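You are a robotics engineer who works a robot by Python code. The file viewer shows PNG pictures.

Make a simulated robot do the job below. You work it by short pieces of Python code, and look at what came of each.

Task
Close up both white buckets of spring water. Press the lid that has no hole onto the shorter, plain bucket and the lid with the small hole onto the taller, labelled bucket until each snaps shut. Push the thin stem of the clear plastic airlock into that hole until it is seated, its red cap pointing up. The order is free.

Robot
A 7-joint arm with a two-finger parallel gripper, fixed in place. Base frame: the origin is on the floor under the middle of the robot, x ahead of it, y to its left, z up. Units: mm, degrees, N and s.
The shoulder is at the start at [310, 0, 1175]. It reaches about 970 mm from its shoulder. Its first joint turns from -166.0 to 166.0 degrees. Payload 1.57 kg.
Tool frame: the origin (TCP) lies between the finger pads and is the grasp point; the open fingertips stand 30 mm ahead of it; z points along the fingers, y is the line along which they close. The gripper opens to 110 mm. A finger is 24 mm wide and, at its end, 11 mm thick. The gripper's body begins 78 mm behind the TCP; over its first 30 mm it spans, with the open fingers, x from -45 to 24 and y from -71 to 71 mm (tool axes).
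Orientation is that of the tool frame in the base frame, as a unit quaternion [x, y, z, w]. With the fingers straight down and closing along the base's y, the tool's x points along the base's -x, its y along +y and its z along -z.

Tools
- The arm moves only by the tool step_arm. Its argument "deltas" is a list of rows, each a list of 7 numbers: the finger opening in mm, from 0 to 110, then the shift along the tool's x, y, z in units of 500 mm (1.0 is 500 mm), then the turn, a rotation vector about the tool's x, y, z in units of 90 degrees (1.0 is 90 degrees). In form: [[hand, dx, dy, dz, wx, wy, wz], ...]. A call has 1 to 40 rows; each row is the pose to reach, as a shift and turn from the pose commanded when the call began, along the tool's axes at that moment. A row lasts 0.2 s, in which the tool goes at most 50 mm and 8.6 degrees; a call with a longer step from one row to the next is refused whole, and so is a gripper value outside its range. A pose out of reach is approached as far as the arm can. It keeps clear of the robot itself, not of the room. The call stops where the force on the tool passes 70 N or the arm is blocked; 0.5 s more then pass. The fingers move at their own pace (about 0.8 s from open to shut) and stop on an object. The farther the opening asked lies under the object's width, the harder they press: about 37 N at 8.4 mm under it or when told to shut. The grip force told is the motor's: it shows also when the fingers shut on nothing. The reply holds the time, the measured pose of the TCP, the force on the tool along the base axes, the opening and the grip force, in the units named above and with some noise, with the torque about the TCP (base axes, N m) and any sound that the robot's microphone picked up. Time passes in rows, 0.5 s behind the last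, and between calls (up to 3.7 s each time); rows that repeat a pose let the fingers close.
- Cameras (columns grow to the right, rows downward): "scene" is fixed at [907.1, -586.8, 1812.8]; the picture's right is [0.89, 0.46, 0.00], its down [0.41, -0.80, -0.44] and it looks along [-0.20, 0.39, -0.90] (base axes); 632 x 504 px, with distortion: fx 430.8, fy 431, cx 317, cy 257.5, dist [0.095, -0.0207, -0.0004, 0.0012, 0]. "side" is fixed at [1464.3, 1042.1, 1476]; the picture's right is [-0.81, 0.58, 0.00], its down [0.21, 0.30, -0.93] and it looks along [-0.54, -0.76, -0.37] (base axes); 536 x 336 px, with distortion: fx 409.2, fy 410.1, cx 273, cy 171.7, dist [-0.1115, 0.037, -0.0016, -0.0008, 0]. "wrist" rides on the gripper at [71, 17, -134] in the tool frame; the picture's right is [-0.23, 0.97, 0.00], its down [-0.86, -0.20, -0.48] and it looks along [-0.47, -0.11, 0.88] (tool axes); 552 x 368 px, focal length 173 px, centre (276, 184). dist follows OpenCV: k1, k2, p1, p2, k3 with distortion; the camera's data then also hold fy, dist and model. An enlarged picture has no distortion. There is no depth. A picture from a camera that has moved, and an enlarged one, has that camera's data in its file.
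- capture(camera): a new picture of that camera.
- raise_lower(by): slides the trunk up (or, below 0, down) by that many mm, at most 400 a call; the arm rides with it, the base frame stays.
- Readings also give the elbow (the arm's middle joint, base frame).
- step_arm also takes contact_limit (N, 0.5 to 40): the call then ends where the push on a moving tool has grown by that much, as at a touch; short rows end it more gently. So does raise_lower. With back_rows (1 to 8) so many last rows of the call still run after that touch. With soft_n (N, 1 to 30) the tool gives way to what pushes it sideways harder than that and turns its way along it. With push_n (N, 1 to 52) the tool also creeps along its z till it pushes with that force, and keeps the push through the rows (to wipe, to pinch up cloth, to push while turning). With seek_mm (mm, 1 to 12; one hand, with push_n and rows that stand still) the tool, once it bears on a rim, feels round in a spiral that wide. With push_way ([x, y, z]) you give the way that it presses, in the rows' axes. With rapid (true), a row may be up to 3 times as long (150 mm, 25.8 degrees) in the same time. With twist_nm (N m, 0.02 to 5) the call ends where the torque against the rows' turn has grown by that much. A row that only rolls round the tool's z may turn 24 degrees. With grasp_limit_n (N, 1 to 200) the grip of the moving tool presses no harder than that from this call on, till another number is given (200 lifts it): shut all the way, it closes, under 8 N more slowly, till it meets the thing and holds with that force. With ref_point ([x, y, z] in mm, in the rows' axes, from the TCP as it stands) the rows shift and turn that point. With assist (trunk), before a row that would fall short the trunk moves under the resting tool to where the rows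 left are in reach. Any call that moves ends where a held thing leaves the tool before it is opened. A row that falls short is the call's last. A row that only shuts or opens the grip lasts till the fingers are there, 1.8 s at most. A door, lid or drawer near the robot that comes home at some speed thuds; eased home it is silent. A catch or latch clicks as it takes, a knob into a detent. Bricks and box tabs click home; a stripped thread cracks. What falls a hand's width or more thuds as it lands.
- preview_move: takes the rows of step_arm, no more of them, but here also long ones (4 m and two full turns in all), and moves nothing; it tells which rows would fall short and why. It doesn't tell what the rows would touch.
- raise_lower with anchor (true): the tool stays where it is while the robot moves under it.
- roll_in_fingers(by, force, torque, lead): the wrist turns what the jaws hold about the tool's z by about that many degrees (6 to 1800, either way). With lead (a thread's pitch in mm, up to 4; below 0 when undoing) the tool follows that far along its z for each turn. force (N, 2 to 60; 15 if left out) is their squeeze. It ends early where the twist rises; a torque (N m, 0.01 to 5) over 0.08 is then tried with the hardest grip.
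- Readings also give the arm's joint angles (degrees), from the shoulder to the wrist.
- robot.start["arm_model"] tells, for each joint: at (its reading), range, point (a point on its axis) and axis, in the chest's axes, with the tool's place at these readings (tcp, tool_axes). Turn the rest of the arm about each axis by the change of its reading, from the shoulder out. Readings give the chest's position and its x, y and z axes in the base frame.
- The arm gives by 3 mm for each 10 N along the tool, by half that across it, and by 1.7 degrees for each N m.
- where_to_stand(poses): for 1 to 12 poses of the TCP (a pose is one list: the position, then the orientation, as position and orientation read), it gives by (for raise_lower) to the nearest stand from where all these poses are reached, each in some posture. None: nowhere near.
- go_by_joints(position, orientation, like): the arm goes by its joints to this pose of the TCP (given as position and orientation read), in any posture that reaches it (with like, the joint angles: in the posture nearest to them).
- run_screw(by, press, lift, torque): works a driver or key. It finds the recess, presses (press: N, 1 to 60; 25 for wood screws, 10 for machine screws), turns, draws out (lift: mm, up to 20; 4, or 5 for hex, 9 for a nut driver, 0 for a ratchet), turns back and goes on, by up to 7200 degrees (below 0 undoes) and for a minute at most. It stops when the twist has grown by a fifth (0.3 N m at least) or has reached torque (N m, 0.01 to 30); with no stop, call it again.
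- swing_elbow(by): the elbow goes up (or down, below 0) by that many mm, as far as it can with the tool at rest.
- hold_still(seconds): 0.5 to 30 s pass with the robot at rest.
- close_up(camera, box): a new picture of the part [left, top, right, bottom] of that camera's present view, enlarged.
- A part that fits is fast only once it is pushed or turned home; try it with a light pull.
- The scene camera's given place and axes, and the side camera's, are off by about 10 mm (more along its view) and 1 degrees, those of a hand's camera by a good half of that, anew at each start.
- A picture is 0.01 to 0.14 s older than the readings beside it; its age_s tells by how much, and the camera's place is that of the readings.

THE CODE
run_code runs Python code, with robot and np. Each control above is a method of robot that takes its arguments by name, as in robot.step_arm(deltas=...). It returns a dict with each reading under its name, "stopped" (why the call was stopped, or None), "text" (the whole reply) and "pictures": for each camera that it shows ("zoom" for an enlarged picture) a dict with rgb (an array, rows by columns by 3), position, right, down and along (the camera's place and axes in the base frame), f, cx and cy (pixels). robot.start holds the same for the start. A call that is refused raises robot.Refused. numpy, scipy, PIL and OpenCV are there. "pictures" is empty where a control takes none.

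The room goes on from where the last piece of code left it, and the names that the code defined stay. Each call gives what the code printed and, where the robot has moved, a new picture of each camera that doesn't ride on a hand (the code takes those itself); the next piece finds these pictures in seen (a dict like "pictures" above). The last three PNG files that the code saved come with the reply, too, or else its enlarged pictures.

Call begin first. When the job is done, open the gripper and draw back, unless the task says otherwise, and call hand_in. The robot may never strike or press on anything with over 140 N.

Request:
begin()

```text
The code runs in /workdir/runs/start0.
time_s: 0.0
position: [390.8, -313.9, 1158.9]
orientation: [0.0, 1.0, 0.001, 0.0]
wrist_force: [0.5, 0.0, 0.6]
wrist_torque: [0.02, 0.02, 0.02]
finger_gap: 110.0
finger_force: 0.1
joint angles: [130.0, 96.7, -52.1, 126.0, 120.0, -115.2, 5.2]
elbow: [89.6, -308.7, 1240.0]
trunk travel left (down, up): [-350.0, 260.0]
chest position: [310.9, -0.7, 1174.0]
chest axes: [[1.0, -0.0002, -0.0001], [0.0002, 1.0, 0.0006], [0.0001, -0.0006, 1.0]]
at 0 s; pictures: scene, side
```

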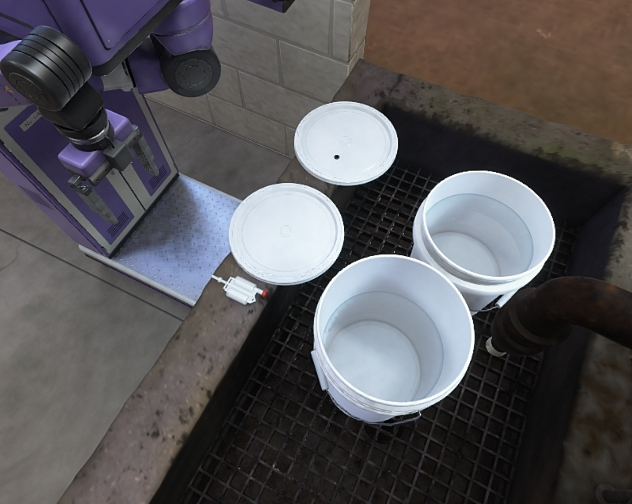

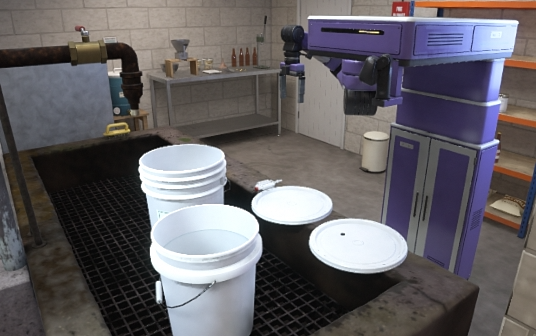

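```python
print(robot.start.keys())
print(robot.start['arm_model'])
for k,v in robot.start['pictures'].items():
    print(k,{a:b for a,b in v.items() if a!='rgb'})
from PIL import Image
def save(p,name):
    Image.fromarray(np.asarray(p['rgb']).astype('uint8')).save(name)
r=robot.close_up(camera='scene',box=[190,160,370,320]); z1=r['pictures']['zoom']; save(z1,'a.png'); print({a:b for a,b in z1.items() if a!='rgb'}, z1['rgb'].shape)
r=robot.close_up(camera='scene',box=[280,80,420,200]); z2=r['pictures']['zoom']; save(z2,'b.png')
r=robot.close_up(camera='side',box=[230,160,430,290]); z3=r['pictures']['zoom']; save(z3,'c.png')
```

```text
dict_keys(['stopped', 'text', 'time_s', 'position', 'orientation', 'wrist_force', 'wrist_torque', 'finger_gap', 'finger_force', 'joint angles', 'elbow', 'trunk travel left (down, up)', 'chest position', 'chest axes', 'pictures', 'arm_model'])
{'at': [130.0, 96.7, -52.09, 125.96, 120.01, -115.17, 5.17], 'range': [[-164.0, 164.0], [-84.0, 124.0], [-147.0, 147.0], [2.0, 147.0], [-164.0, 164.0], [-115.0, 115.0], [-172.0, 172.0]], 'point': [[-0.2, 0.8, 100.8], [-0.2, 0.7, 0.8], [-73.2, -86.3, 14.2], [-219.0, -306.7, 68.7], [-126.6, -331.5, 132.0], [80.9, -312.8, 229.9], [80.9, -312.9, 159.9]], 'axis': [[0.0001, -0.0006, -1.0], [-0.7661, 0.6427, -0.0005], [-0.6384, -0.7608, 0.117], [-0.4116, 0.4659, 0.7833], [0.9013, 0.081, 0.4255], [0.0892, -0.996, 0.0008], [0.0003, -0.0007, -1.0]], 'slides': [False, False, False, False, False, False, False], 'tcp': [80.9, -313.0, -13.1], 'tool_axes': [[-1.0, 0.001, -0.0003], [0.001, 1.0, -0.0007], [0.0003, -0.0007, -1.0]]}
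scene {'position': array([ 907.1, -586.8, 1812.8]), 'right': array([0.8904, 0.4551, 0.    ]), 'down': array([ 0.4082, -0.7986, -0.4423]), 'along': array([-0.2013,  0.3938, -0.8969]), 'f': 430.8, 'cx': 317.0, 'cy': 257.5, 'fy': 431.0, 'dist': array([ 0.095 , -0.0207, -0.0004,  0.0012,  0.    ]), 'model': 'radial', 'age_s': 0.092}
wrist {'position': array([ 319.7, -297.3, 1293.5]), 'right': array([2.297e-01, 9.733e-01, 1.000e-04]), 'down': array([ 0.8542, -0.2017,  0.4794]), 'along': array([ 0.4666, -0.11  , -0.8776]), 'f': 173.0, 'cx': 276.0, 'cy': 184.0, 'age_s': 0.056}
side {'position': array([1464.3, 1042.1, 1476. ]), 'right': array([-0.8124,  0.5831,  0.    ]), 'down': array([ 0.2147,  0.2992, -0.9297]), 'along': array([-0.5421, -0.7553, -0.3683]), 'f': 409.2, 'cx': 273.0, 'cy': 171.7, 'fy': 410.1, 'dist': array([-0.1115,  0.037 , -0.0016, -0.0008,  0.    ]), 'model': 'radial', 'age_s': 0.094}
{'position': array([ 907.1, -586.8, 1812.8]), 'right': array([0.8904, 0.4551, 0.    ]), 'down': array([ 0.4082, -0.7986, -0.4423]), 'along': array([-0.2013,  0.3938, -0.8969]), 'f': 1363.7, 'cx': 431.9, 'cy': 306.8, 'age_s': 0.092} (504, 632, 3)
at 0 s; pictures: a.png, b.png, c.png
```

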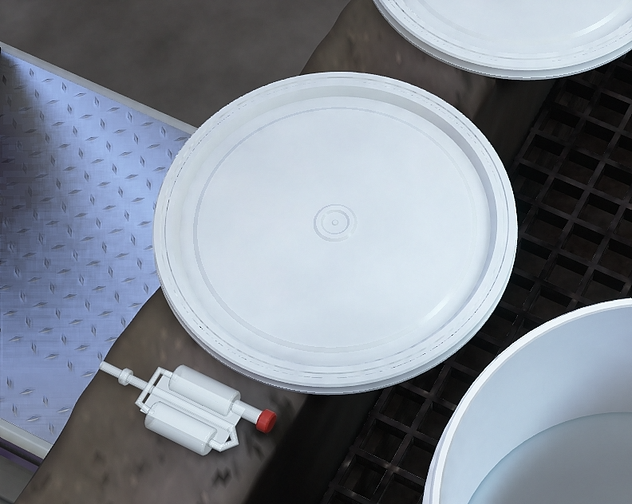

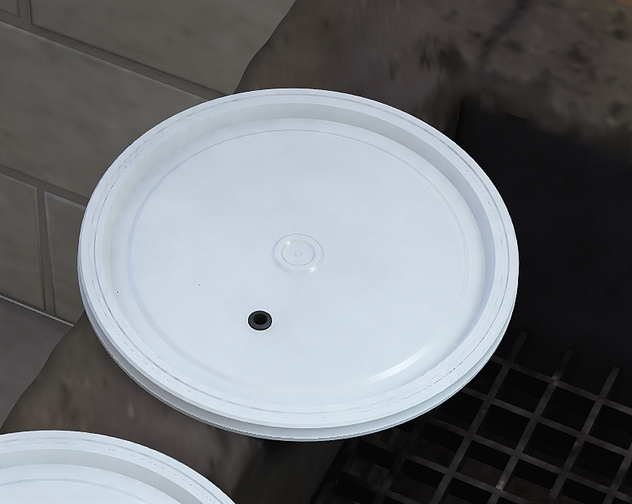

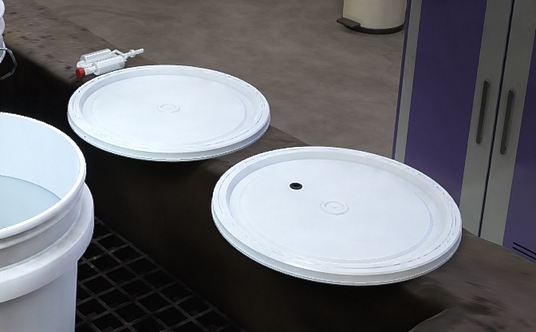

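```python
r=robot.close_up(camera='scene',box=[300,150,580,440]); z4=r['pictures']['zoom']; save(z4,'a.png')
r=robot.close_up(camera='side',box=[60,120,330,336]); z5=r['pictures']['zoom']; save(z5,'b.png')
r=robot.capture(camera='wrist'); w0=r['pictures']['wrist']; save(w0,'c.png')
```

```text
at 0 s; pictures: a.png, b.png, c.png
```

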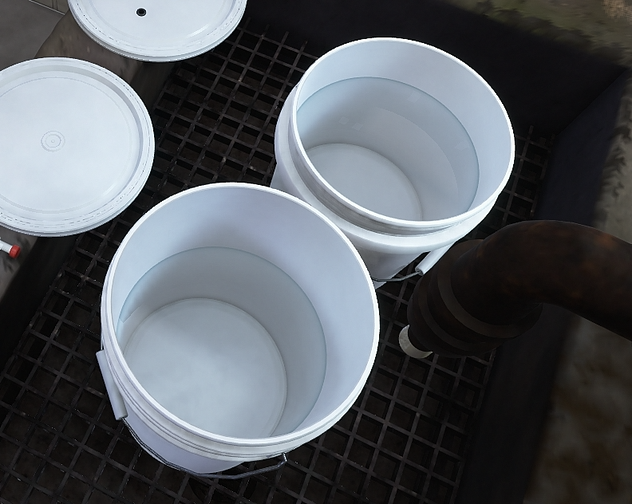

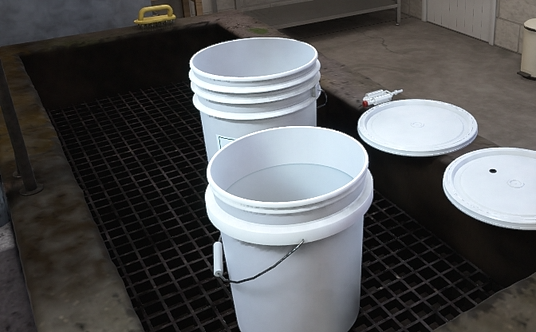

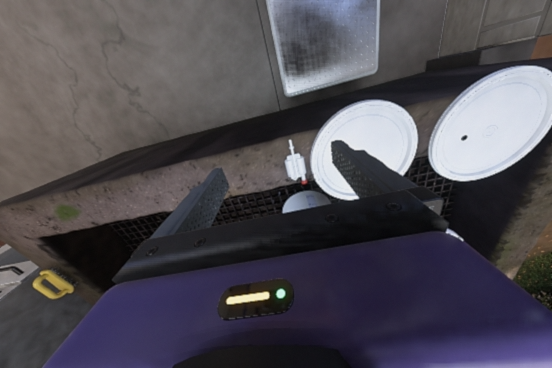

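```python
import cv2
from scipy.spatial.transform import Rotation as Rot
from scipy.optimize import least_squares
np.set_printoptions(precision=1,suppress=True,linewidth=150)
def ray(p,u,v):
    fx=p['f'];fy=p.get('fy',fx)
    if 'dist' in p:
        K=np.array([[fx,0,p['cx']],[0,fy,p['cy']],[0,0,1]])
        x,y=cv2.undistortPoints(np.array([[[u,v]]],float),K,np.array(p['dist']))[0,0]
    else:
        x=(u-p['cx'])/fx;y=(v-p['cy'])/fy
    d=np.array(p['right'])*x+np.array(p['down'])*y+np.array(p['along'])
    return np.array(p['position'],float),d/np.linalg.norm(d)
def proj(p,X):
    X=np.atleast_2d(X)-np.array(p['position'])
    x=X@np.array(p['right']);y=X@np.array(p['down']);z=X@np.array(p['along'])
    x=x/z;y=y/z
    if 'dist' in p:
        k1,k2,p1,p2,k3=p['dist'];r2=x*x+y*y;f=1+k1*r2+k2*r2*r2+k3*r2**3
        x,y=x*f+2*p1*x*y+p2*(r2+2*x*x),y*f+p1*(r2+2*y*y)+2*p2*x*y
    return np.stack([p['f']*x+p['cx'],p.get('fy',p['f'])*y+p['cy']],1)
def tri(*obs):
    A=np.zeros((3,3));b=np.zeros(3);R=[]
    for p,u,v in obs:
        o,d=ray(p,u,v);M=np.eye(3)-np.outer(d,d);A+=M;b+=M@o;R.append((o,M))
    X=np.linalg.solve(A,b)
    return X,[round(float(np.linalg.norm(M@(X-o))),1) for o,M in R]
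def onz(p,u,v,z):
    o,d=ray(p,u,v);return o+d*(z-o[2])/d[2]
print('plain centre',tri((z1,335,222),(z3,168,108)))
print('hole lid centre',tri((z2,298,253),(z3,334,207)))
print('hole',tri((z2,260,320),(z3,296,186)), tri((z2,260,320),(z3,296,186),(w0,464.5,137.5)))
print('cap',tri((z1,268,421),(z3,80,72)), tri((z1,268,421),(z3,80,72),(w0,304,181)))
print('stem',tri((z1,101,366),(z3,143,50)))
def fitc(obs,x0):
    def res(q):
        out=[]
        for p,pts in obs:
            for u,v in pts:
                X=onz(p,u,v,q[2]);out.append(np.hypot(X[0]-q[0],X[1]-q[1])-q[3])
        return out
    s=least_squares(res,x0);return s.x,np.array(s.fun)
print('tall',fitc([(z4,[(232,183),(379,315),(252,446),(106,300),(150,405),(340,235),(350,400)]),(z5,[(190,60),(255,38),(319,55),(255,79)])],[900,-200,800,150]))
print('short',fitc([(z4,[(385,38),(514,145),(415,229),(293,110)]),(z5,[(207,172),(290,126),(368,160),(285,207)])],[900,100,800,150]))
print('plain',fitc([(z1,[(335,72),(517,225),(335,388),(154,225)]),(z3,[(68,105),(165,65),(270,110),(170,152)])],[600,-100,800,150]))
print('holed',fitc([(z2,[(290,88),(519,255),(305,428),(79,245)]),(z3,[(212,195),(320,147),(461,220),(345,274)])],[600,200,800,150]))
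```

```text
plain centre (array([558.7, -92.7, 768. ]), [0.0, 0.0])
hole lid centre (array([568.5, 268.9, 770.4]), [0.9, 0.9])
hole (array([570.6, 201.4, 770.3]), [1.0, 1.0]) (array([570.9, 206.7, 775. ]), [7.7, 3.2, 10.2])
cap (array([ 600.4, -282.8,  771.7]), [1.1, 1.1]) (array([ 603.6, -275.8,  775. ]), [8.3, 0.6, 8.5])
stem (array([ 451.1, -303.1,  768.9]), [0.6, 0.6])
tall (array([ 921. , -282.8,  980.1,  153.7]), array([-0.7,  3.9,  1.6, -2. ,  0.4, -2.2,  1.1, -2.3, -1.5,  4.4, -2.7]))
short (array([1025. ,   91. ,  894.1,  154.6]), array([-1.2,  0.6,  2.6, -3.7, -4.5,  2.4,  1.6,  2.1]))
plain (array([559. , -93.4, 773.6, 158.1]), array([-0.2,  1.9,  2.1, -0. , -1. , -1.8,  1.9, -2.8]))
holed (array([568.8, 268. , 775.3, 157.7]), array([-0.9,  1.9,  0.8,  0.5, -0.3, -1.4,  1.9, -2.4]))
at 0 s; pictures: none, as the robot has not moved
```

```python
S0=robot.start['pictures']['scene'];D0=robot.start['pictures']['side']
print('tap outlet',tri((S0,495,347),(D0,134,113)))
print('tap bend',tri((S0,560,298),(D0,125,52)))
last=robot.start
def pose(r=None):
    r=r or last
    return np.array(r['position'],float),Rot.from_quat(r['orientation'])
def show(r):
    print('t',r['time_s'],'pos',np.array(r['position']),'q',r['orientation'],'F',r['wrist_force'],'T',r['wrist_torque'],'gap',r['finger_gap'],'gf',r['finger_force'],'stop',r['stopped'])
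    extra=[l for l in r['text'].split('\n') if not any(l.startswith(k) for k in ['time_s','position','orientation','wrist_force','wrist_torque','finger_gap','finger_force','chest','trunk'])]
    print('   ',' | '.join(extra))
grip=110
def rows_to(P,R,g,step=40,ang=7,start=None,hold=0):
    p0,R0=start or pose()
    d=R0.inv().apply(np.array(P,float)-p0); w=(R0.inv()*R).as_rotvec(degrees=True)
    n=max(1,int(np.ceil(max(np.linalg.norm(d)/step,np.linalg.norm(w)/ang))))
    rows=[[float(g)]+list(map(float,d*k/n/500))+list(map(float,w*k/n/90)) for k in range(1,n+1)]
    return rows+[rows[-1]]*hold
def move(P,R=None,g=None,step=40,ang=7,hold=0,quiet=False,**kw):
    global last,grip
    if R is None: R=pose()[1]
    if g is not None: grip=g
    while True:
        rows=rows_to(P,R,grip,step,ang,hold=hold)
        last=robot.step_arm(deltas=rows[:40],**kw)
        if len(rows)<=40 or last['stopped']: break
    if not quiet or last['stopped']: show(last)
    return last
def prev(P,R,start=None):
    r=robot.preview_move(deltas=rows_to(P,R,grip,step=100,ang=20)); print(r['text'])
RD=Rot.from_quat([0,1,0,0])
def RZ(a): return Rot.from_euler('z',a,degrees=True)
def RY(a): return Rot.from_euler('y',a,degrees=True)
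def RX(a): return Rot.from_euler('x',a,degrees=True)
prev([560,-200,1000],RD)
prev([560,-200,1000],RZ(90)*RD)
prev([560,-200,1000],RZ(-90)*RD)
print(robot.where_to_stand(poses=[[410,-93,790]+list((RZ(90)*RD).as_quat()),[875,91,920]+list((RZ(90)*RD).as_quat())])['text'])
```

```text
tap outlet (array([1067.2, -311.8, 1159.7]), [0.4, 0.4])
tap bend (array([1068.8, -311.5, 1358.6]), [4.7, 4.7])
every row is in reach
every row is in reach
would fall short: row 2 (row 2: the arm would meet the robot's body; short by 33.0 mm and 11.0 degrees; another posture of the arm reaches the last pose; with assist the robot looks for a place from which the rows are in reach)
by: 200.0
at 0 s; pictures: scene, side
```

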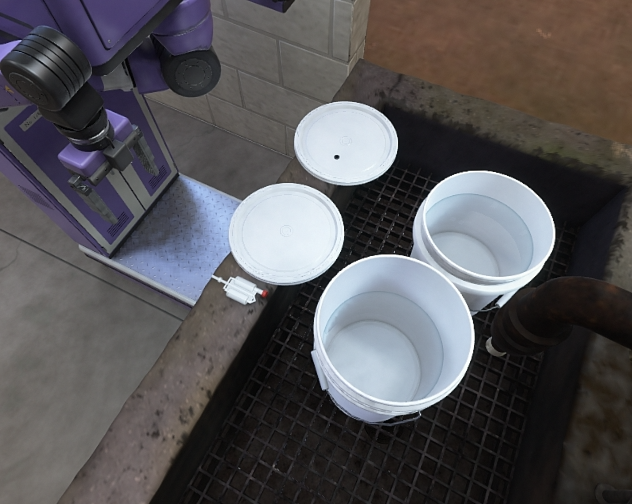

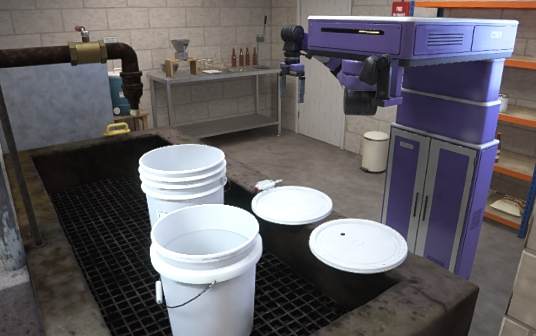

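```python
views=[]
def snap(name=None,box=None):
    r=robot.capture(camera='wrist') if box is None else robot.close_up(camera='wrist',box=box)
    p=r['pictures']['wrist' if box is None else 'zoom']
    p=dict(p); p['tcp']=pose(last)
    views.append(p)
    if name: save(p,name)
    print('view',len(views)-1,name)
    return p
def zoom(cam,box,name=None):
    p=robot.close_up(camera=cam,box=box)['pictures']['zoom']
    if name: save(p,name)
    return p
move([600,-250,950],RD)
p=snap('a.png')
r=robot.capture(camera='wrist'); print(r.keys()); print(r['text'])
```

```text
t 2.7 pos [ 600.9 -249.4  952.9] q [0.0, 1.0, 0.002, 0.0] F [0.2, -0.2, -0.7] T [-0.03, 0.0, -0.03] gap 110.0 gf 0.1 stop None
    joint angles: [99.2, 95.7, -89.5, 128.5, 94.8, -86.8, 29.3] | elbow: [286.9, -381.1, 1213.5] | joints allow a turn about the tool's z of: [140.0, -200.0]
view 0 a.png
dict_keys(['stopped', 'text', 'taken', 'pictures'])
taken
at 3 s; pictures: scene, side, a.png
```

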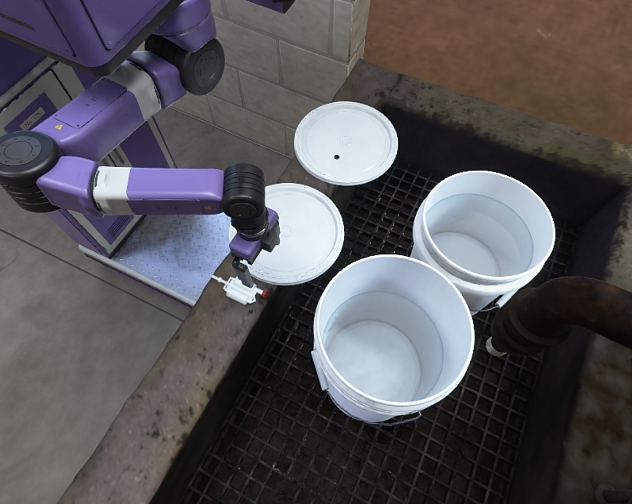

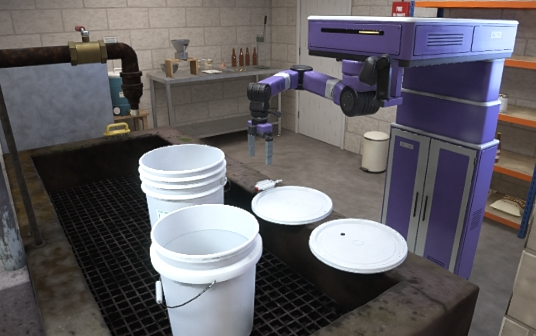

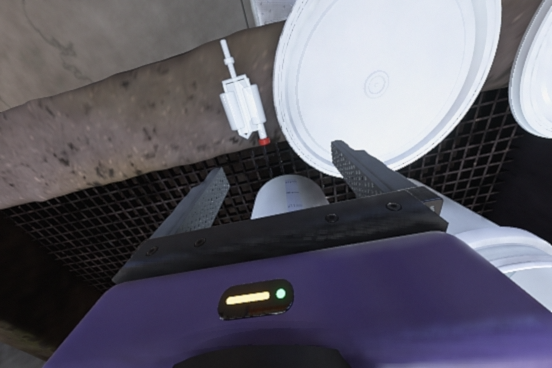

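```python
p=snap('a.png',[155,30,335,150])
p=snap('b.png',[250,0,540,193])
print({a:b for a,b in p.items() if a!='rgb'},p['rgb'].shape)
```

```text
view 1 a.png
view 2 b.png
{'position': array([ 530.5, -232.6, 1087.1]), 'right': array([0.2, 1. , 0. ]), 'down': array([ 0.9, -0.2,  0.5]), 'along': array([ 0.5, -0.1, -0.9]), 'f': 329.3, 'cx': 49.5, 'cy': 350.2, 'age_s': 0.046, 'tcp': (array([ 600.9, -249.4,  952.9]), Rotation.from_matrix(array([[-1.,  0.,  0.],
                            [ 0.,  1.,  0.],
                            [ 0.,  0., -1.]])))} (368, 552, 3)
at 3 s; pictures: a.png, b.png
```

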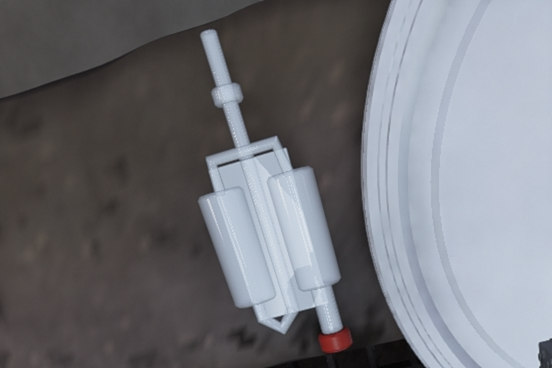

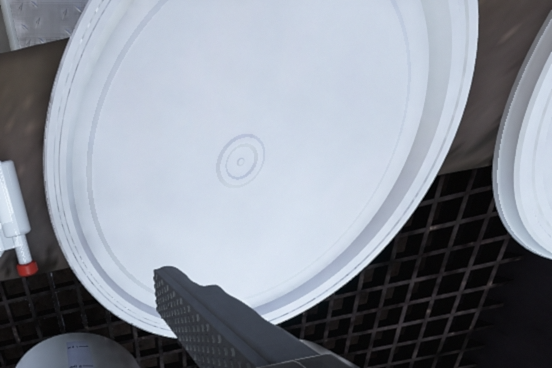

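```python
CAMP=np.array([71,17,-134.])
def camnow():
    p=dict(robot.capture(camera='wrist')['pictures']['wrist']); p['tcp']=pose(last); return p
def look(X,w=92,base=None,cam='wrist'):
    b=base or (camnow() if cam=='wrist' else robot.capture(camera=cam)['pictures'][cam])
    H,W=b['rgb'].shape[:2]
    X=np.array(X,float)
    if (X-b['position'])@b['along']<=0: return None
    u,v=proj(b,X)[0]; h=w*H/W
    if not(5<u<W-5 and 5<v<H-5): return None
    l=int(np.clip(u-w/2,0,W-w));t=int(np.clip(v-h/2,0,H-h))
    p=dict(robot.close_up(camera=cam,box=[l,t,int(l+w),int(t+h)])['pictures']['zoom']); p['tcp']=pose(last)
    return p
def ortho(p,c,half,n=300,grid=None):
    # top view: right = +x, up = +y
    s=(np.arange(n)-(n-1)/2)*2*half/n
    gx,gy=np.meshgrid(c[0]+s,c[1]-s)
    uv=proj(p,np.stack([gx.ravel(),gy.ravel(),np.full(gx.size,c[2])],1)).astype('float32')
    im=cv2.remap(np.asarray(p['rgb']).astype('uint8'),uv[:,0].reshape(n,n),uv[:,1].reshape(n,n),cv2.INTER_CUBIC)
    return im
def stretch(im,lo=2,hi=99.5):
    g=im.astype(float);m=g.sum(2)>0
    if m.sum()<10: return im
    a,b=np.percentile(g.mean(2)[m],[lo,hi]);return np.clip((g-a)/(b-a+1e-6)*255,0,255).astype('uint8')
FE={'pc':[558.7,-92.7,765],'hc':[568.5,268.9,765],'hole':[570.6,201.4,767],'tip':[451,-303,769],'cap':[600,-283,772]}
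cal=[]
def gather():
    b=camnow();d={'base':b}
    for k,X in FE.items():
        d[k]=look(X,base=b)
    cal.append(d);print([k for k in FE if d[k] is not None])
gather()
for P,yaw in [([600,-90,900],0),([620,60,930],30),([600,230,900],0),([570,180,930],80),([560,-120,930],80)]:
    move(P,RZ(yaw)*RD);
    if last['stopped']:break
    last=robot.hold_still(seconds=0.5)
    gather()
rowsim=[]
for d in cal:
    rowsim.append(np.hstack([stretch(ortho(d[k],FE[k],30,200)) if d[k] is not None else np.zeros((200,200,3),'uint8') for k in FE]))
Image.fromarray(np.vstack(rowsim)).save('a.png')
```

```text
['pc', 'tip', 'cap']
t 4.2 pos [601.1 -90.8 898.1] q [0.001, 1.0, -0.004, -0.002] F [0.1, -0.6, 0.5] T [-0.02, -0.02, -0.03] gap 110.0 gf 0.0 stop None
    joint angles: [80.3, 90.0, -98.8, 142.7, 82.8, -85.2, 62.8] | elbow: [408.7, -370.6, 1177.5] | joints allow a turn about the tool's z of: [110.0, -230.0]
['pc', 'hole', 'tip', 'cap']
t 6.7 pos [618.6  59.2 931.4] q [-0.257, 0.966, -0.002, 0.0] F [-0.1, 0.5, -0.1] T [0.0, 0.03, 0.03] gap 110.0 gf 0.0 stop None
    joint angles: [51.9, 89.5, -93.7, 141.0, 86.8, -88.2, 59.2] | elbow: [571.9, -276.0, 1189.4] | joints allow a turn about the tool's z of: [110.0, -230.0]
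['pc', 'hc', 'hole', 'cap']
t 8.7 pos [600.  230.4 897.8] q [0.001, 1.0, 0.0, -0.001] F [0.1, 0.3, -0.6] T [0.01, -0.01, -0.01] gap 110.0 gf 0.1 stop None
    joint angles: [20.8, 84.3, -94.6, 130.5, 82.7, -90.3, 109.9] | elbow: [676.0, -99.9, 1142.0] | joints allow a turn about the tool's z of: [60.0, -280.0]
['pc', 'hc', 'hole']
t 11.9 pos [571.1 178.8 928.9] q [-0.643, 0.765, 0.001, -0.001] F [-0.6, -0.9, -0.3] T [-0.02, 0.02, 0.01] gap 110.0 gf 0.1 stop None
    joint angles: [28.5, 89.6, -92.2, 140.9, 88.0, -88.8, 32.2] | elbow: [662.6, -147.9, 1179.7] | joints allow a turn about the tool's z of: [140.0, -200.0]
['hc', 'hole']
t 13.3 pos [569.6 112.5 928.3] q [-0.643, 0.766, 0.002, 0.0] F [-0.3, -0.5, 0.4] T [-0.02, 0.0, -0.04] gap 110.0 gf 0.1 stop None
    joint angles: [41.8, 90.2, -92.9, 146.8, 87.7, -88.1, 25.1] | elbow: [620.2, -227.3, 1183.2] | out of reach, approached as far as the arm can: row 2 (row 2: joint 4 at its end (1 is at the shoulder); short by 9.0 mm and 0.0 degrees) | joints allow a turn about the tool's z of: [140.0, -190.0]
['hc', 'hole']
at 14 s; pictures: scene, side, a.png
```

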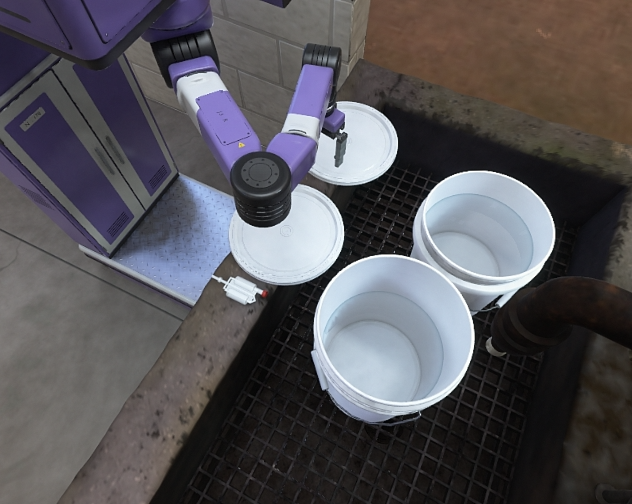

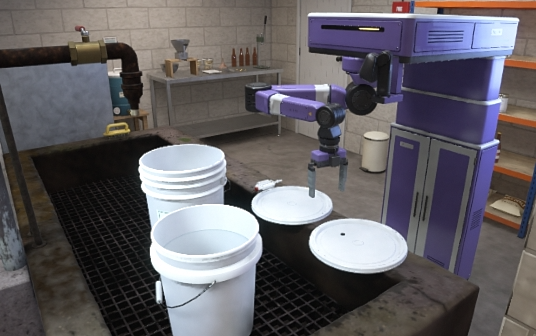

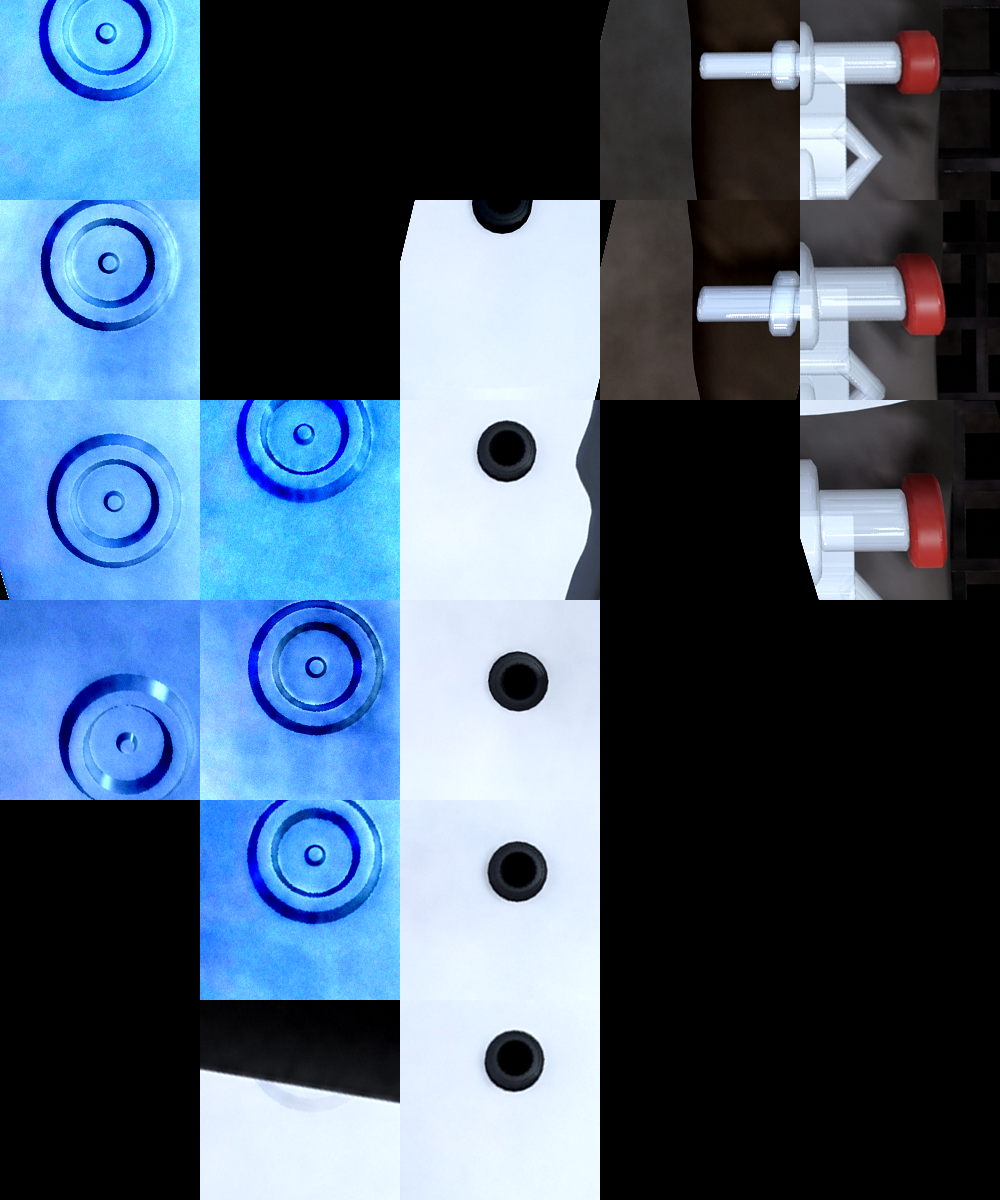

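```python
def o2uv(p,c,half,n,px,py):
    X=np.array([c[0]+(px-(n-1)/2)*2*half/n,c[1]-(py-(n-1)/2)*2*half/n,c[2]])
    return proj(p,X)[0]
marks=[(0,'pc',106,33),(1,'pc',108,63),(2,'pc',114,102),(3,'pc',126,143),(2,'hc',104,34),(3,'hc',116,66),(4,'hc',115,55),
(1,'hole',102,3),(2,'hole',106.5,50),(3,'hole',118,81),(4,'hole',117.5,71),(5,'hole',114,60),(0,'tip',101,66),(1,'tip',99,103),(0,'cap',120,62),(1,'cap',121,94),(2,'cap',126,121)]
OBS=[(cal[i][k],k,o2uv(cal[i][k],FE[k],30,200,x,y)) for i,k,x,y in marks]
# nominal camera axes in tool frame
p=cal[0]['base'];Rt=p['tcp'][1]
CAMR=Rt.inv().as_matrix()@np.stack([p['right'],p['down'],p['along']],1)
print(np.round(CAMR,4).tolist(),Rt.inv().apply(p['position']-p['tcp'][0]))
HE=np.zeros(6)
def fix(p,he=None):
    he=HE if he is None else he
    M=np.stack([p['right'],p['down'],p['along']],1)
    q=dict(p);q['position']=np.array(p['position'])+M@he[:3]
    M2=M@Rot.from_rotvec(he[3:],degrees=True).as_matrix()
    q['right'],q['down'],q['along']=M2.T
    return q
def bundle(OBS,init):
    keys=sorted(set(k for _,k,_ in OBS))
    def res(x):
        out=list(x[:3]/4.)+list(x[3:6]/0.5)
        for p,k,uv in OBS:
            i=keys.index(k);X=x[6+3*i:9+3*i];q=fix(p,x[:6])
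            dist=(X-q['position'])@q['along']
            out+=list((proj(q,X)[0]-uv)/q['f']*dist/0.6)
        return out
    s=least_squares(res,np.concatenate([np.zeros(6)]+[init[k] for k in keys]))
    cov=np.linalg.inv(s.jac.T@s.jac);sd=np.sqrt(np.diag(cov))
    print('he',np.round(s.x[:6],2).tolist(),np.round(sd[:6],2).tolist())
    for i,k in enumerate(keys):print(k,s.x[6+3*i:9+3*i],sd[6+3*i:9+3*i])
    print('res mm',np.array(s.fun[6:])*0.6)
    return s.x[:6],{k:s.x[6+3*i:9+3*i] for i,k in enumerate(keys)}
HE,PT=bundle(OBS,FE)
```

```text
[[-0.2286, -0.8556, -0.4644], [0.9735, -0.1994, -0.1119], [0.0031, -0.4778, 0.8786]] [  70.4   17.3 -134.1]
he [0.39, 4.72, 2.47, 0.1, -0.36, 0.53] [0.82, 2.25, 3.56, 0.23, 0.13, 0.08]
cap [ 605.8 -271.7  787.2] [0.7 0.8 4.1]
hc [575.6 275.8 782. ] [0.5 0.8 4.3]
hole [576.9 207.8 785. ] [0.5 0.6 4.1]
pc [564.9 -83.2 783.3] [0.5 0.5 4. ]
tip [ 458.9 -289.9  786.2] [0.7 0.9 4.2]
res mm [ 0.  -0.4 -0.4  1.5  0.9 -0.4 -0.3 -0.3  0.5 -0.2  0.2 -0.2 -0.9 -0.4 -0.7  0.8  1.5 -0.5 -0.6 -0.3 -0.3 -0.2 -0.2  0.8 -0.2 -1.   0.2  1.  -0.3
 -0.9  0.2  1.3  0.2 -0.3]
at 14 s; pictures: none, as the robot has not moved
```

```python
def short(r): return 'out of reach' in r['text'] or bool(r['stopped'])
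move([620,112,930],RZ(40)*RD)
last=robot.raise_lower(by=150); show(last)
move([600,100,870],RD)
last=robot.hold_still(seconds=0.5)
b=camnow(); save(b,'a.png')
A1=look([565,96,790],w=138,base=b); save(A1,'b.png')
move([640,-60,900],RY(-20)*RX(-0)*RD)
last=robot.hold_still(seconds=0.5)
FE=dict(PT); gather()
A2=look([565,96,790],w=138); save(A2,'c.png')
```

```text
t 15.3 pos [619.3 110.3 931.9] q [-0.34, 0.94, 0.001, -0.003] F [0.2, 0.9, -0.9] T [-0.02, 0.02, -0.02] gap 110.0 gf 0.0 stop None
    joint angles: [42.5, 89.2, -92.5, 138.4, 87.8, -89.0, 56.1] | elbow: [616.6, -230.5, 1182.6] | joints allow a turn about the tool's z of: [110.0, -220.0]
t 17.7 pos [ 619.1  111.  1080.3] q [-0.343, 0.939, 0.0, -0.002] F [-0.1, -0.1, -0.1] T [-0.02, 0.01, -0.02] gap 110.0 gf 0.1 stop None
    joint angles: [42.5, 90.2, -92.2, 138.5, 88.6, -88.4, 56.0] | elbow: [616.5, -229.6, 1336.2]
t 19.4 pos [600.2 101.1 870.7] q [-0.001, 1.0, 0.001, 0.0] F [-0.2, -0.1, -0.3] T [0.0, -0.02, 0.01] gap 110.0 gf 0.0 stop None
    joint angles: [47.3, 68.7, -119.9, 129.5, 54.6, -82.5, 90.2] | elbow: [570.9, -234.8, 1180.3] | joints allow a turn about the tool's z of: [110.0, -290.0]
t 21.8 pos [637.4 -60.8 899.1] q [0.001, 0.985, 0.001, 0.173] F [-0.4, 0.2, 1.0] T [-0.03, 0.0, 0.0] gap 110.0 gf 0.1 stop None
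    joint angles: [74.8, 81.7, -130.6, 138.7, 31.5, -66.9, 80.9] | elbow: [436.4, -352.7, 1259.9] | joints allow a turn about the tool's z of: [170.0, -280.0]
['cap', 'pc']
at 22 s; pictures: scene, side, a.png, b.png, c.png
```

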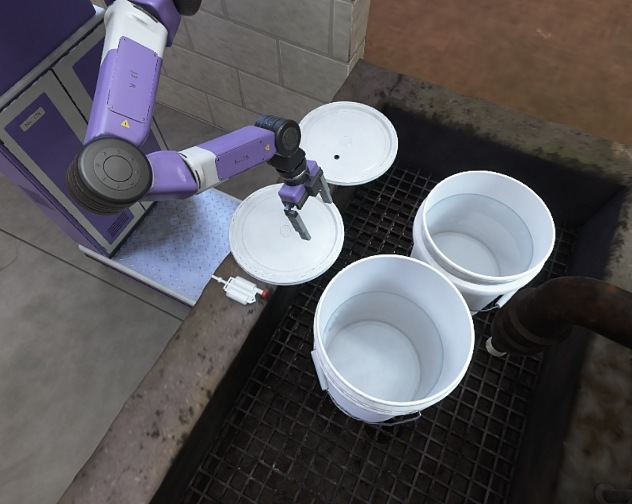

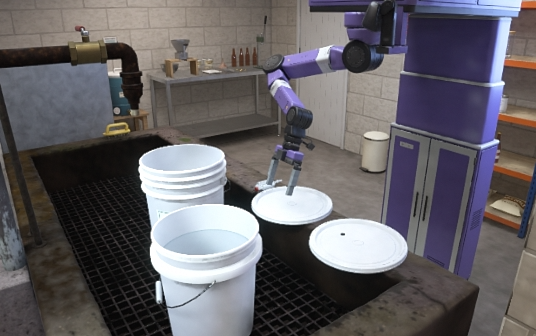

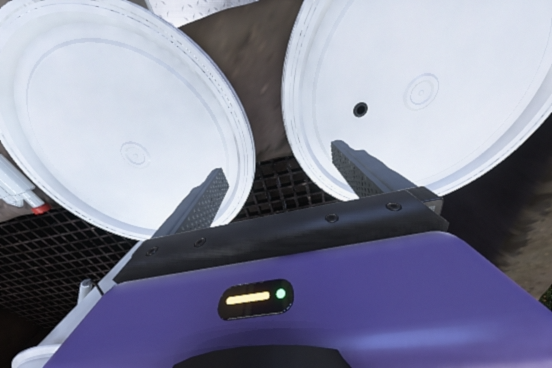

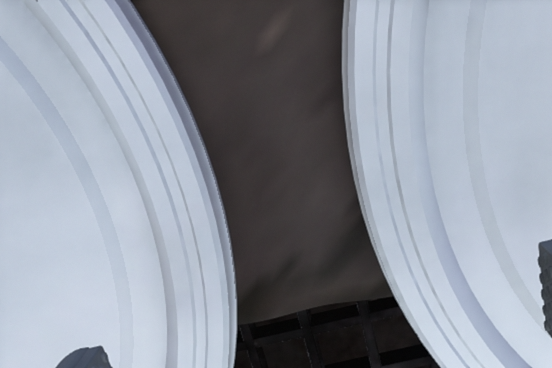

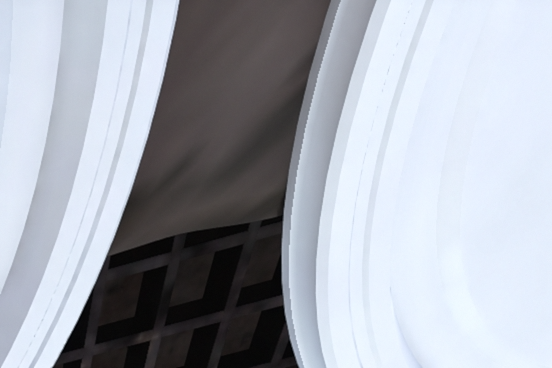

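```python
move([640,260,900],RX(-15)*RY(-10)*RD)
last=robot.hold_still(seconds=0.5)
gather()
A3=look([565,96,790],w=138)
def strip(p,x,y0,y1,z,w=6,sc=8):
    ys=np.arange(y0,y1,1/sc);xs=np.arange(x-w,x+w,1/sc)
    gy,gx=np.meshgrid(ys,xs)
    uv=proj(fix(p),np.stack([gx.ravel(),gy.ravel(),np.full(gx.size,z)],1)).astype('float32')
    im=cv2.remap(np.asarray(p['rgb']).astype('uint8'),uv[:,0].reshape(gx.shape),uv[:,1].reshape(gx.shape),cv2.INTER_CUBIC)
    im=np.clip((im.astype(float)-110)*1.8,0,255).astype('uint8')
    for y in range(int(y0),int(y1),5):
        u=int((y-y0)*sc);cv2.line(im,(u,0),(u,10 if y%10 else 18),(255,0,0),1)
        if y%10==0:cv2.putText(im,str(y),(u+2,28),0,0.4,(255,0,0),1)
    return im
Image.fromarray(np.vstack([strip(p,568,30,160,795) for p in (A1,A2,A3)])).save('a.png')
for p in (A1,A2,A3):print(fix(p)['position'])
ims=[]
for d in cal[-2:]:
    ims.append(np.hstack([stretch(ortho(d[k],FE[k],30,200)) if d[k] is not None else np.zeros((200,200,3),'uint8') for k in ['pc','hc','hole','tip','cap']]))
Image.fromarray(np.vstack(ims)).save('b.png')
```

```text
t 24.6 pos [642.4 260.6 901.4] q [-0.011, 0.987, -0.132, 0.089] F [-0.3, 0.0, 0.2] T [0.0, 0.0, 0.0] gap 110.0 gf 0.1 stop None
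    joint angles: [6.5, 69.7, -106.6, 109.4, 59.7, -99.7, 106.4] | elbow: [667.6, -5.0, 1194.9] | joints allow a turn about the tool's z of: [70.0, -290.0]
['cap', 'hc', 'hole', 'pc']
[ 534.3  115.8 1005.9]
[ 530.3  -44.8 1003.4]
[ 553.3  309.  1012.5]
at 25 s; pictures: scene, side, a.png, b.png
```

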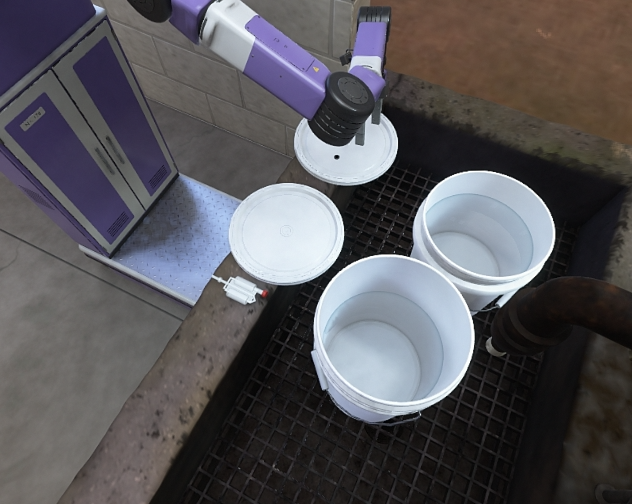

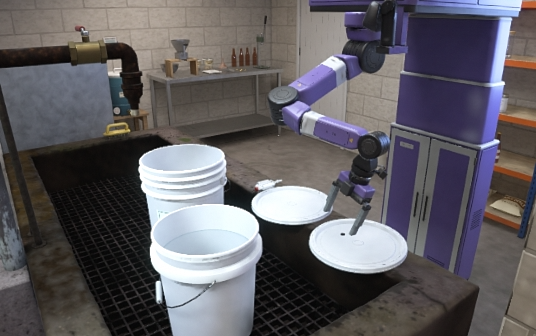

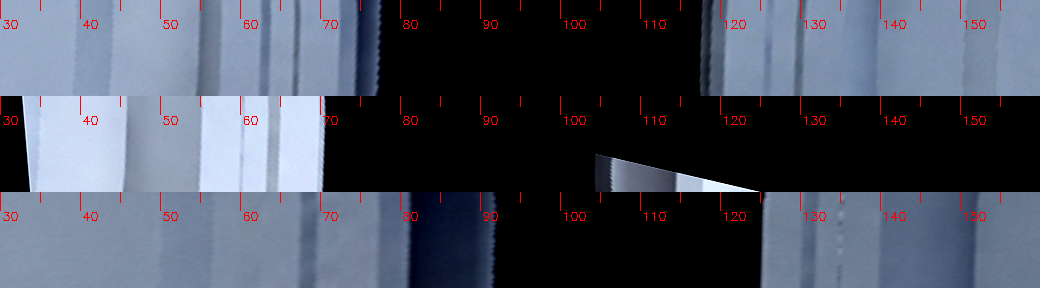

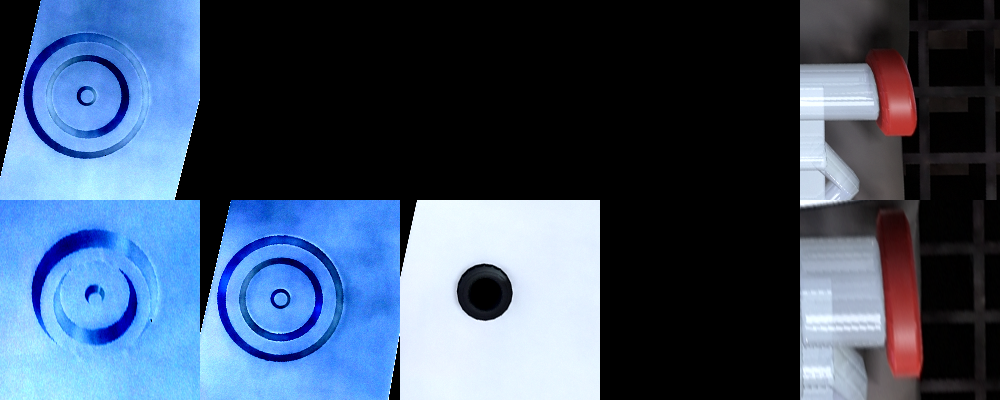

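```python
for i,k,x,y in [(6,'pc',86.5,96),(7,'pc',95,93),(7,'hc',80.5,98.5),(7,'hole',85.5,93.5)]:
    OBS.append((cal[i][k],k,o2uv(cal[i][k],FE[k],30,200,x,y)))
HE,PT=bundle(OBS,FE)
SB=np.array([1032,100,905.]);TB=np.array([927,-273,992.])
def ringviews(C,r=152,n=8,w=138,angs=None):
    b=camnow();out=[]
    for a in (angs if angs is not None else np.arange(n)*360/n):
        X=C+r*np.array([np.cos(np.radians(a)),np.sin(np.radians(a)),0])
        out.append((a,look(X,w=w,base=b)))
    return b,out
move([700,220,1100],RY(-20)*RD,quiet=True)
move([908,83,1119],RY(-30)*RD); last=robot.hold_still(seconds=0.5)
sb1=ringviews(SB); save(look(SB,w=276),'a.png')
move([930,230,1080],RZ(-45)*RY(-25)*RD); last=robot.hold_still(seconds=0.5)
sb2=ringviews(SB); save(look(SB,w=276),'b.png'); save(sb2[0],'c.png')
```

```text
he [0.36, 4.75, 2.22, 0.05, -0.34, 0.51] [0.71, 1.19, 1.02, 0.18, 0.1, 0.07]
cap [ 606.1 -271.7  787.3] [0.6 0.8 1.6]
hc [575.4 275.7 782.6] [0.4 0.6 1.3]
hole [577.  208.1 785. ] [0.4 0.5 1.2]
pc [565.1 -83.2 783.6] [0.4 0.4 1.2]
tip [ 459.1 -289.9  786.4] [0.6 0.9 1.8]
res mm [ 0.1 -0.3 -0.3  1.6  0.9 -0.4 -0.2 -0.4  0.7 -0.3  0.1 -0.4 -0.9 -0.6 -0.7  0.9  1.5 -0.5 -0.3 -0.5 -0.3 -0.2 -0.3  0.8 -0.2 -1.   0.2  1.  -0.3
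 -0.9  0.3  1.3  0.2 -0.4 -0.2 -0.3 -0.   0.2  0.2  0.4 -0.4 -0.2]
t 29.2 pos [ 912.1   80.7 1117. ] q [0.0, 0.966, 0.002, 0.258] F [0.1, 1.1, 0.0] T [-0.02, -0.02, 0.02] gap 110.0 gf 0.1 stop None
    joint angles: [40.6, 91.5, -89.8, 108.2, 63.5, -78.5, 70.4] | elbow: [623.2, -219.1, 1328.8] | joints allow a turn about the tool's z of: [140.0, -230.0]
t 31.5 pos [ 927.3  230.7 1078. ] q [0.375, 0.902, -0.083, 0.199] F [-0.5, 0.5, 1.0] T [-0.01, -0.05, 0.02] gap 110.0 gf 0.1 stop None
    joint angles: [5.4, 88.0, -89.6, 73.6, 64.9, -99.3, 111.4] | elbow: [690.4, -0.1, 1302.4] | joints allow a turn about the tool's z of: [70.0, -280.0]
at 32 s; pictures: scene, side, a.png, b.png, c.png
```

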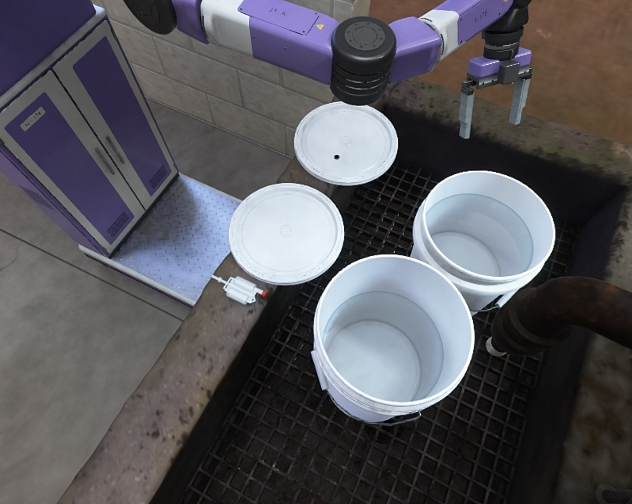

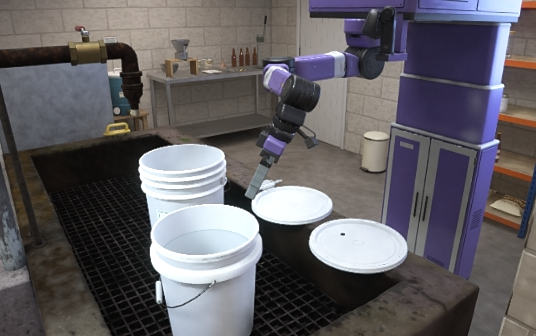

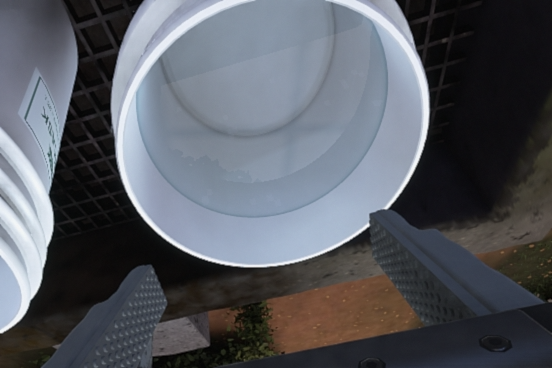

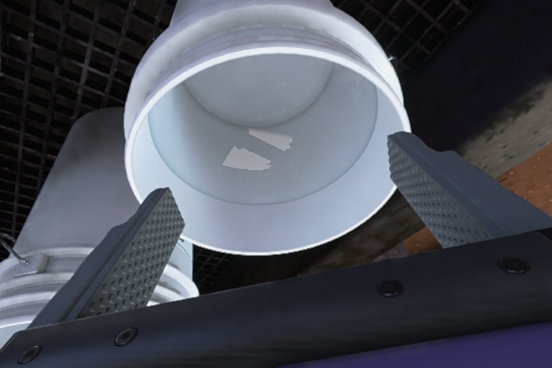

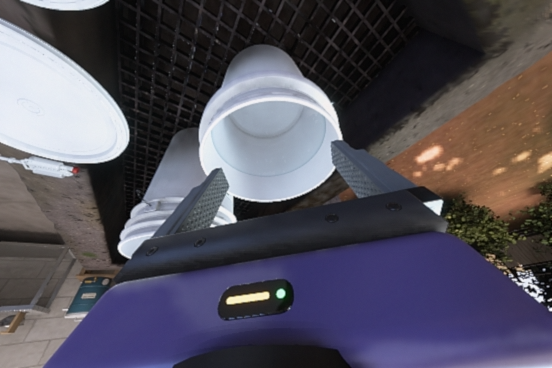

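```python
move([800,20,1180],RZ(-35)*RY(-25)*RD,quiet=True); 
move([830,-130,1190],RZ(-45)*RY(-25)*RD); last=robot.hold_still(seconds=0.5)
tb2=ringviews(TB); save(look(TB,w=300),'a.png')
move([820,-280,1190],RZ(0)*RY(-25)*RD); last=robot.hold_still(seconds=0.5)
tb1=ringviews(TB); save(look(TB,w=300),'b.png')
def polar(p,C,a0,a1,r0=135,r1=175,sc=5,da=0.25):
    a=np.radians(np.arange(a0,a1,da));r=np.arange(r0,r1,1/sc)
    A,Rr=np.meshgrid(a,r)
    X=np.stack([C[0]+Rr*np.cos(A),C[1]+Rr*np.sin(A),np.full(A.shape,C[2])],-1)
    uv=proj(fix(p),X.reshape(-1,3)).astype('float32')
    return cv2.remap(np.asarray(p['rgb']).astype('uint8'),uv[:,0].reshape(A.shape),uv[:,1].reshape(A.shape),cv2.INTER_LINEAR)
def polarall(v,C,r0=135,r1=175):
    ims=[]
    for a,p in v[1]:
        ims.append(polar(p,C,a-22.5,a+22.5,r0,r1,da=0.36) if p is not None else np.zeros((int((r1-r0)*5),125,3),'uint8'))
    return np.hstack(ims)
Image.fromarray(np.vstack([polarall(sb1,SB),polarall(sb2,SB),polarall(tb1,TB),polarall(tb2,TB)])).save('c.png')
```

```text
t 35.2 pos [ 831.  -130.6 1189.4] q [0.373, 0.903, -0.083, 0.199] F [0.3, 0.1, -0.5] T [-0.01, -0.01, 0.02] gap 110.0 gf 0.0 stop None
    joint angles: [60.4, 98.9, -83.3, 113.5, 76.1, -96.1, 96.9] | elbow: [528.4, -308.7, 1389.0] | joints allow a turn about the tool's z of: [80.0, -270.0]
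t 38.2 pos [ 819.  -275.7 1191. ] q [0.003, 0.976, -0.002, 0.216] F [-0.1, -0.2, 0.2] T [0.01, -0.01, -0.03] gap 110.0 gf 0.0 stop None
    joint angles: [82.5, 92.9, -78.5, 105.4, 85.7, -77.5, 24.3] | elbow: [396.8, -369.9, 1350.2] | joints allow a turn about the tool's z of: [150.0, -190.0]
at 39 s; pictures: scene, side, a.png, b.png, c.png
```

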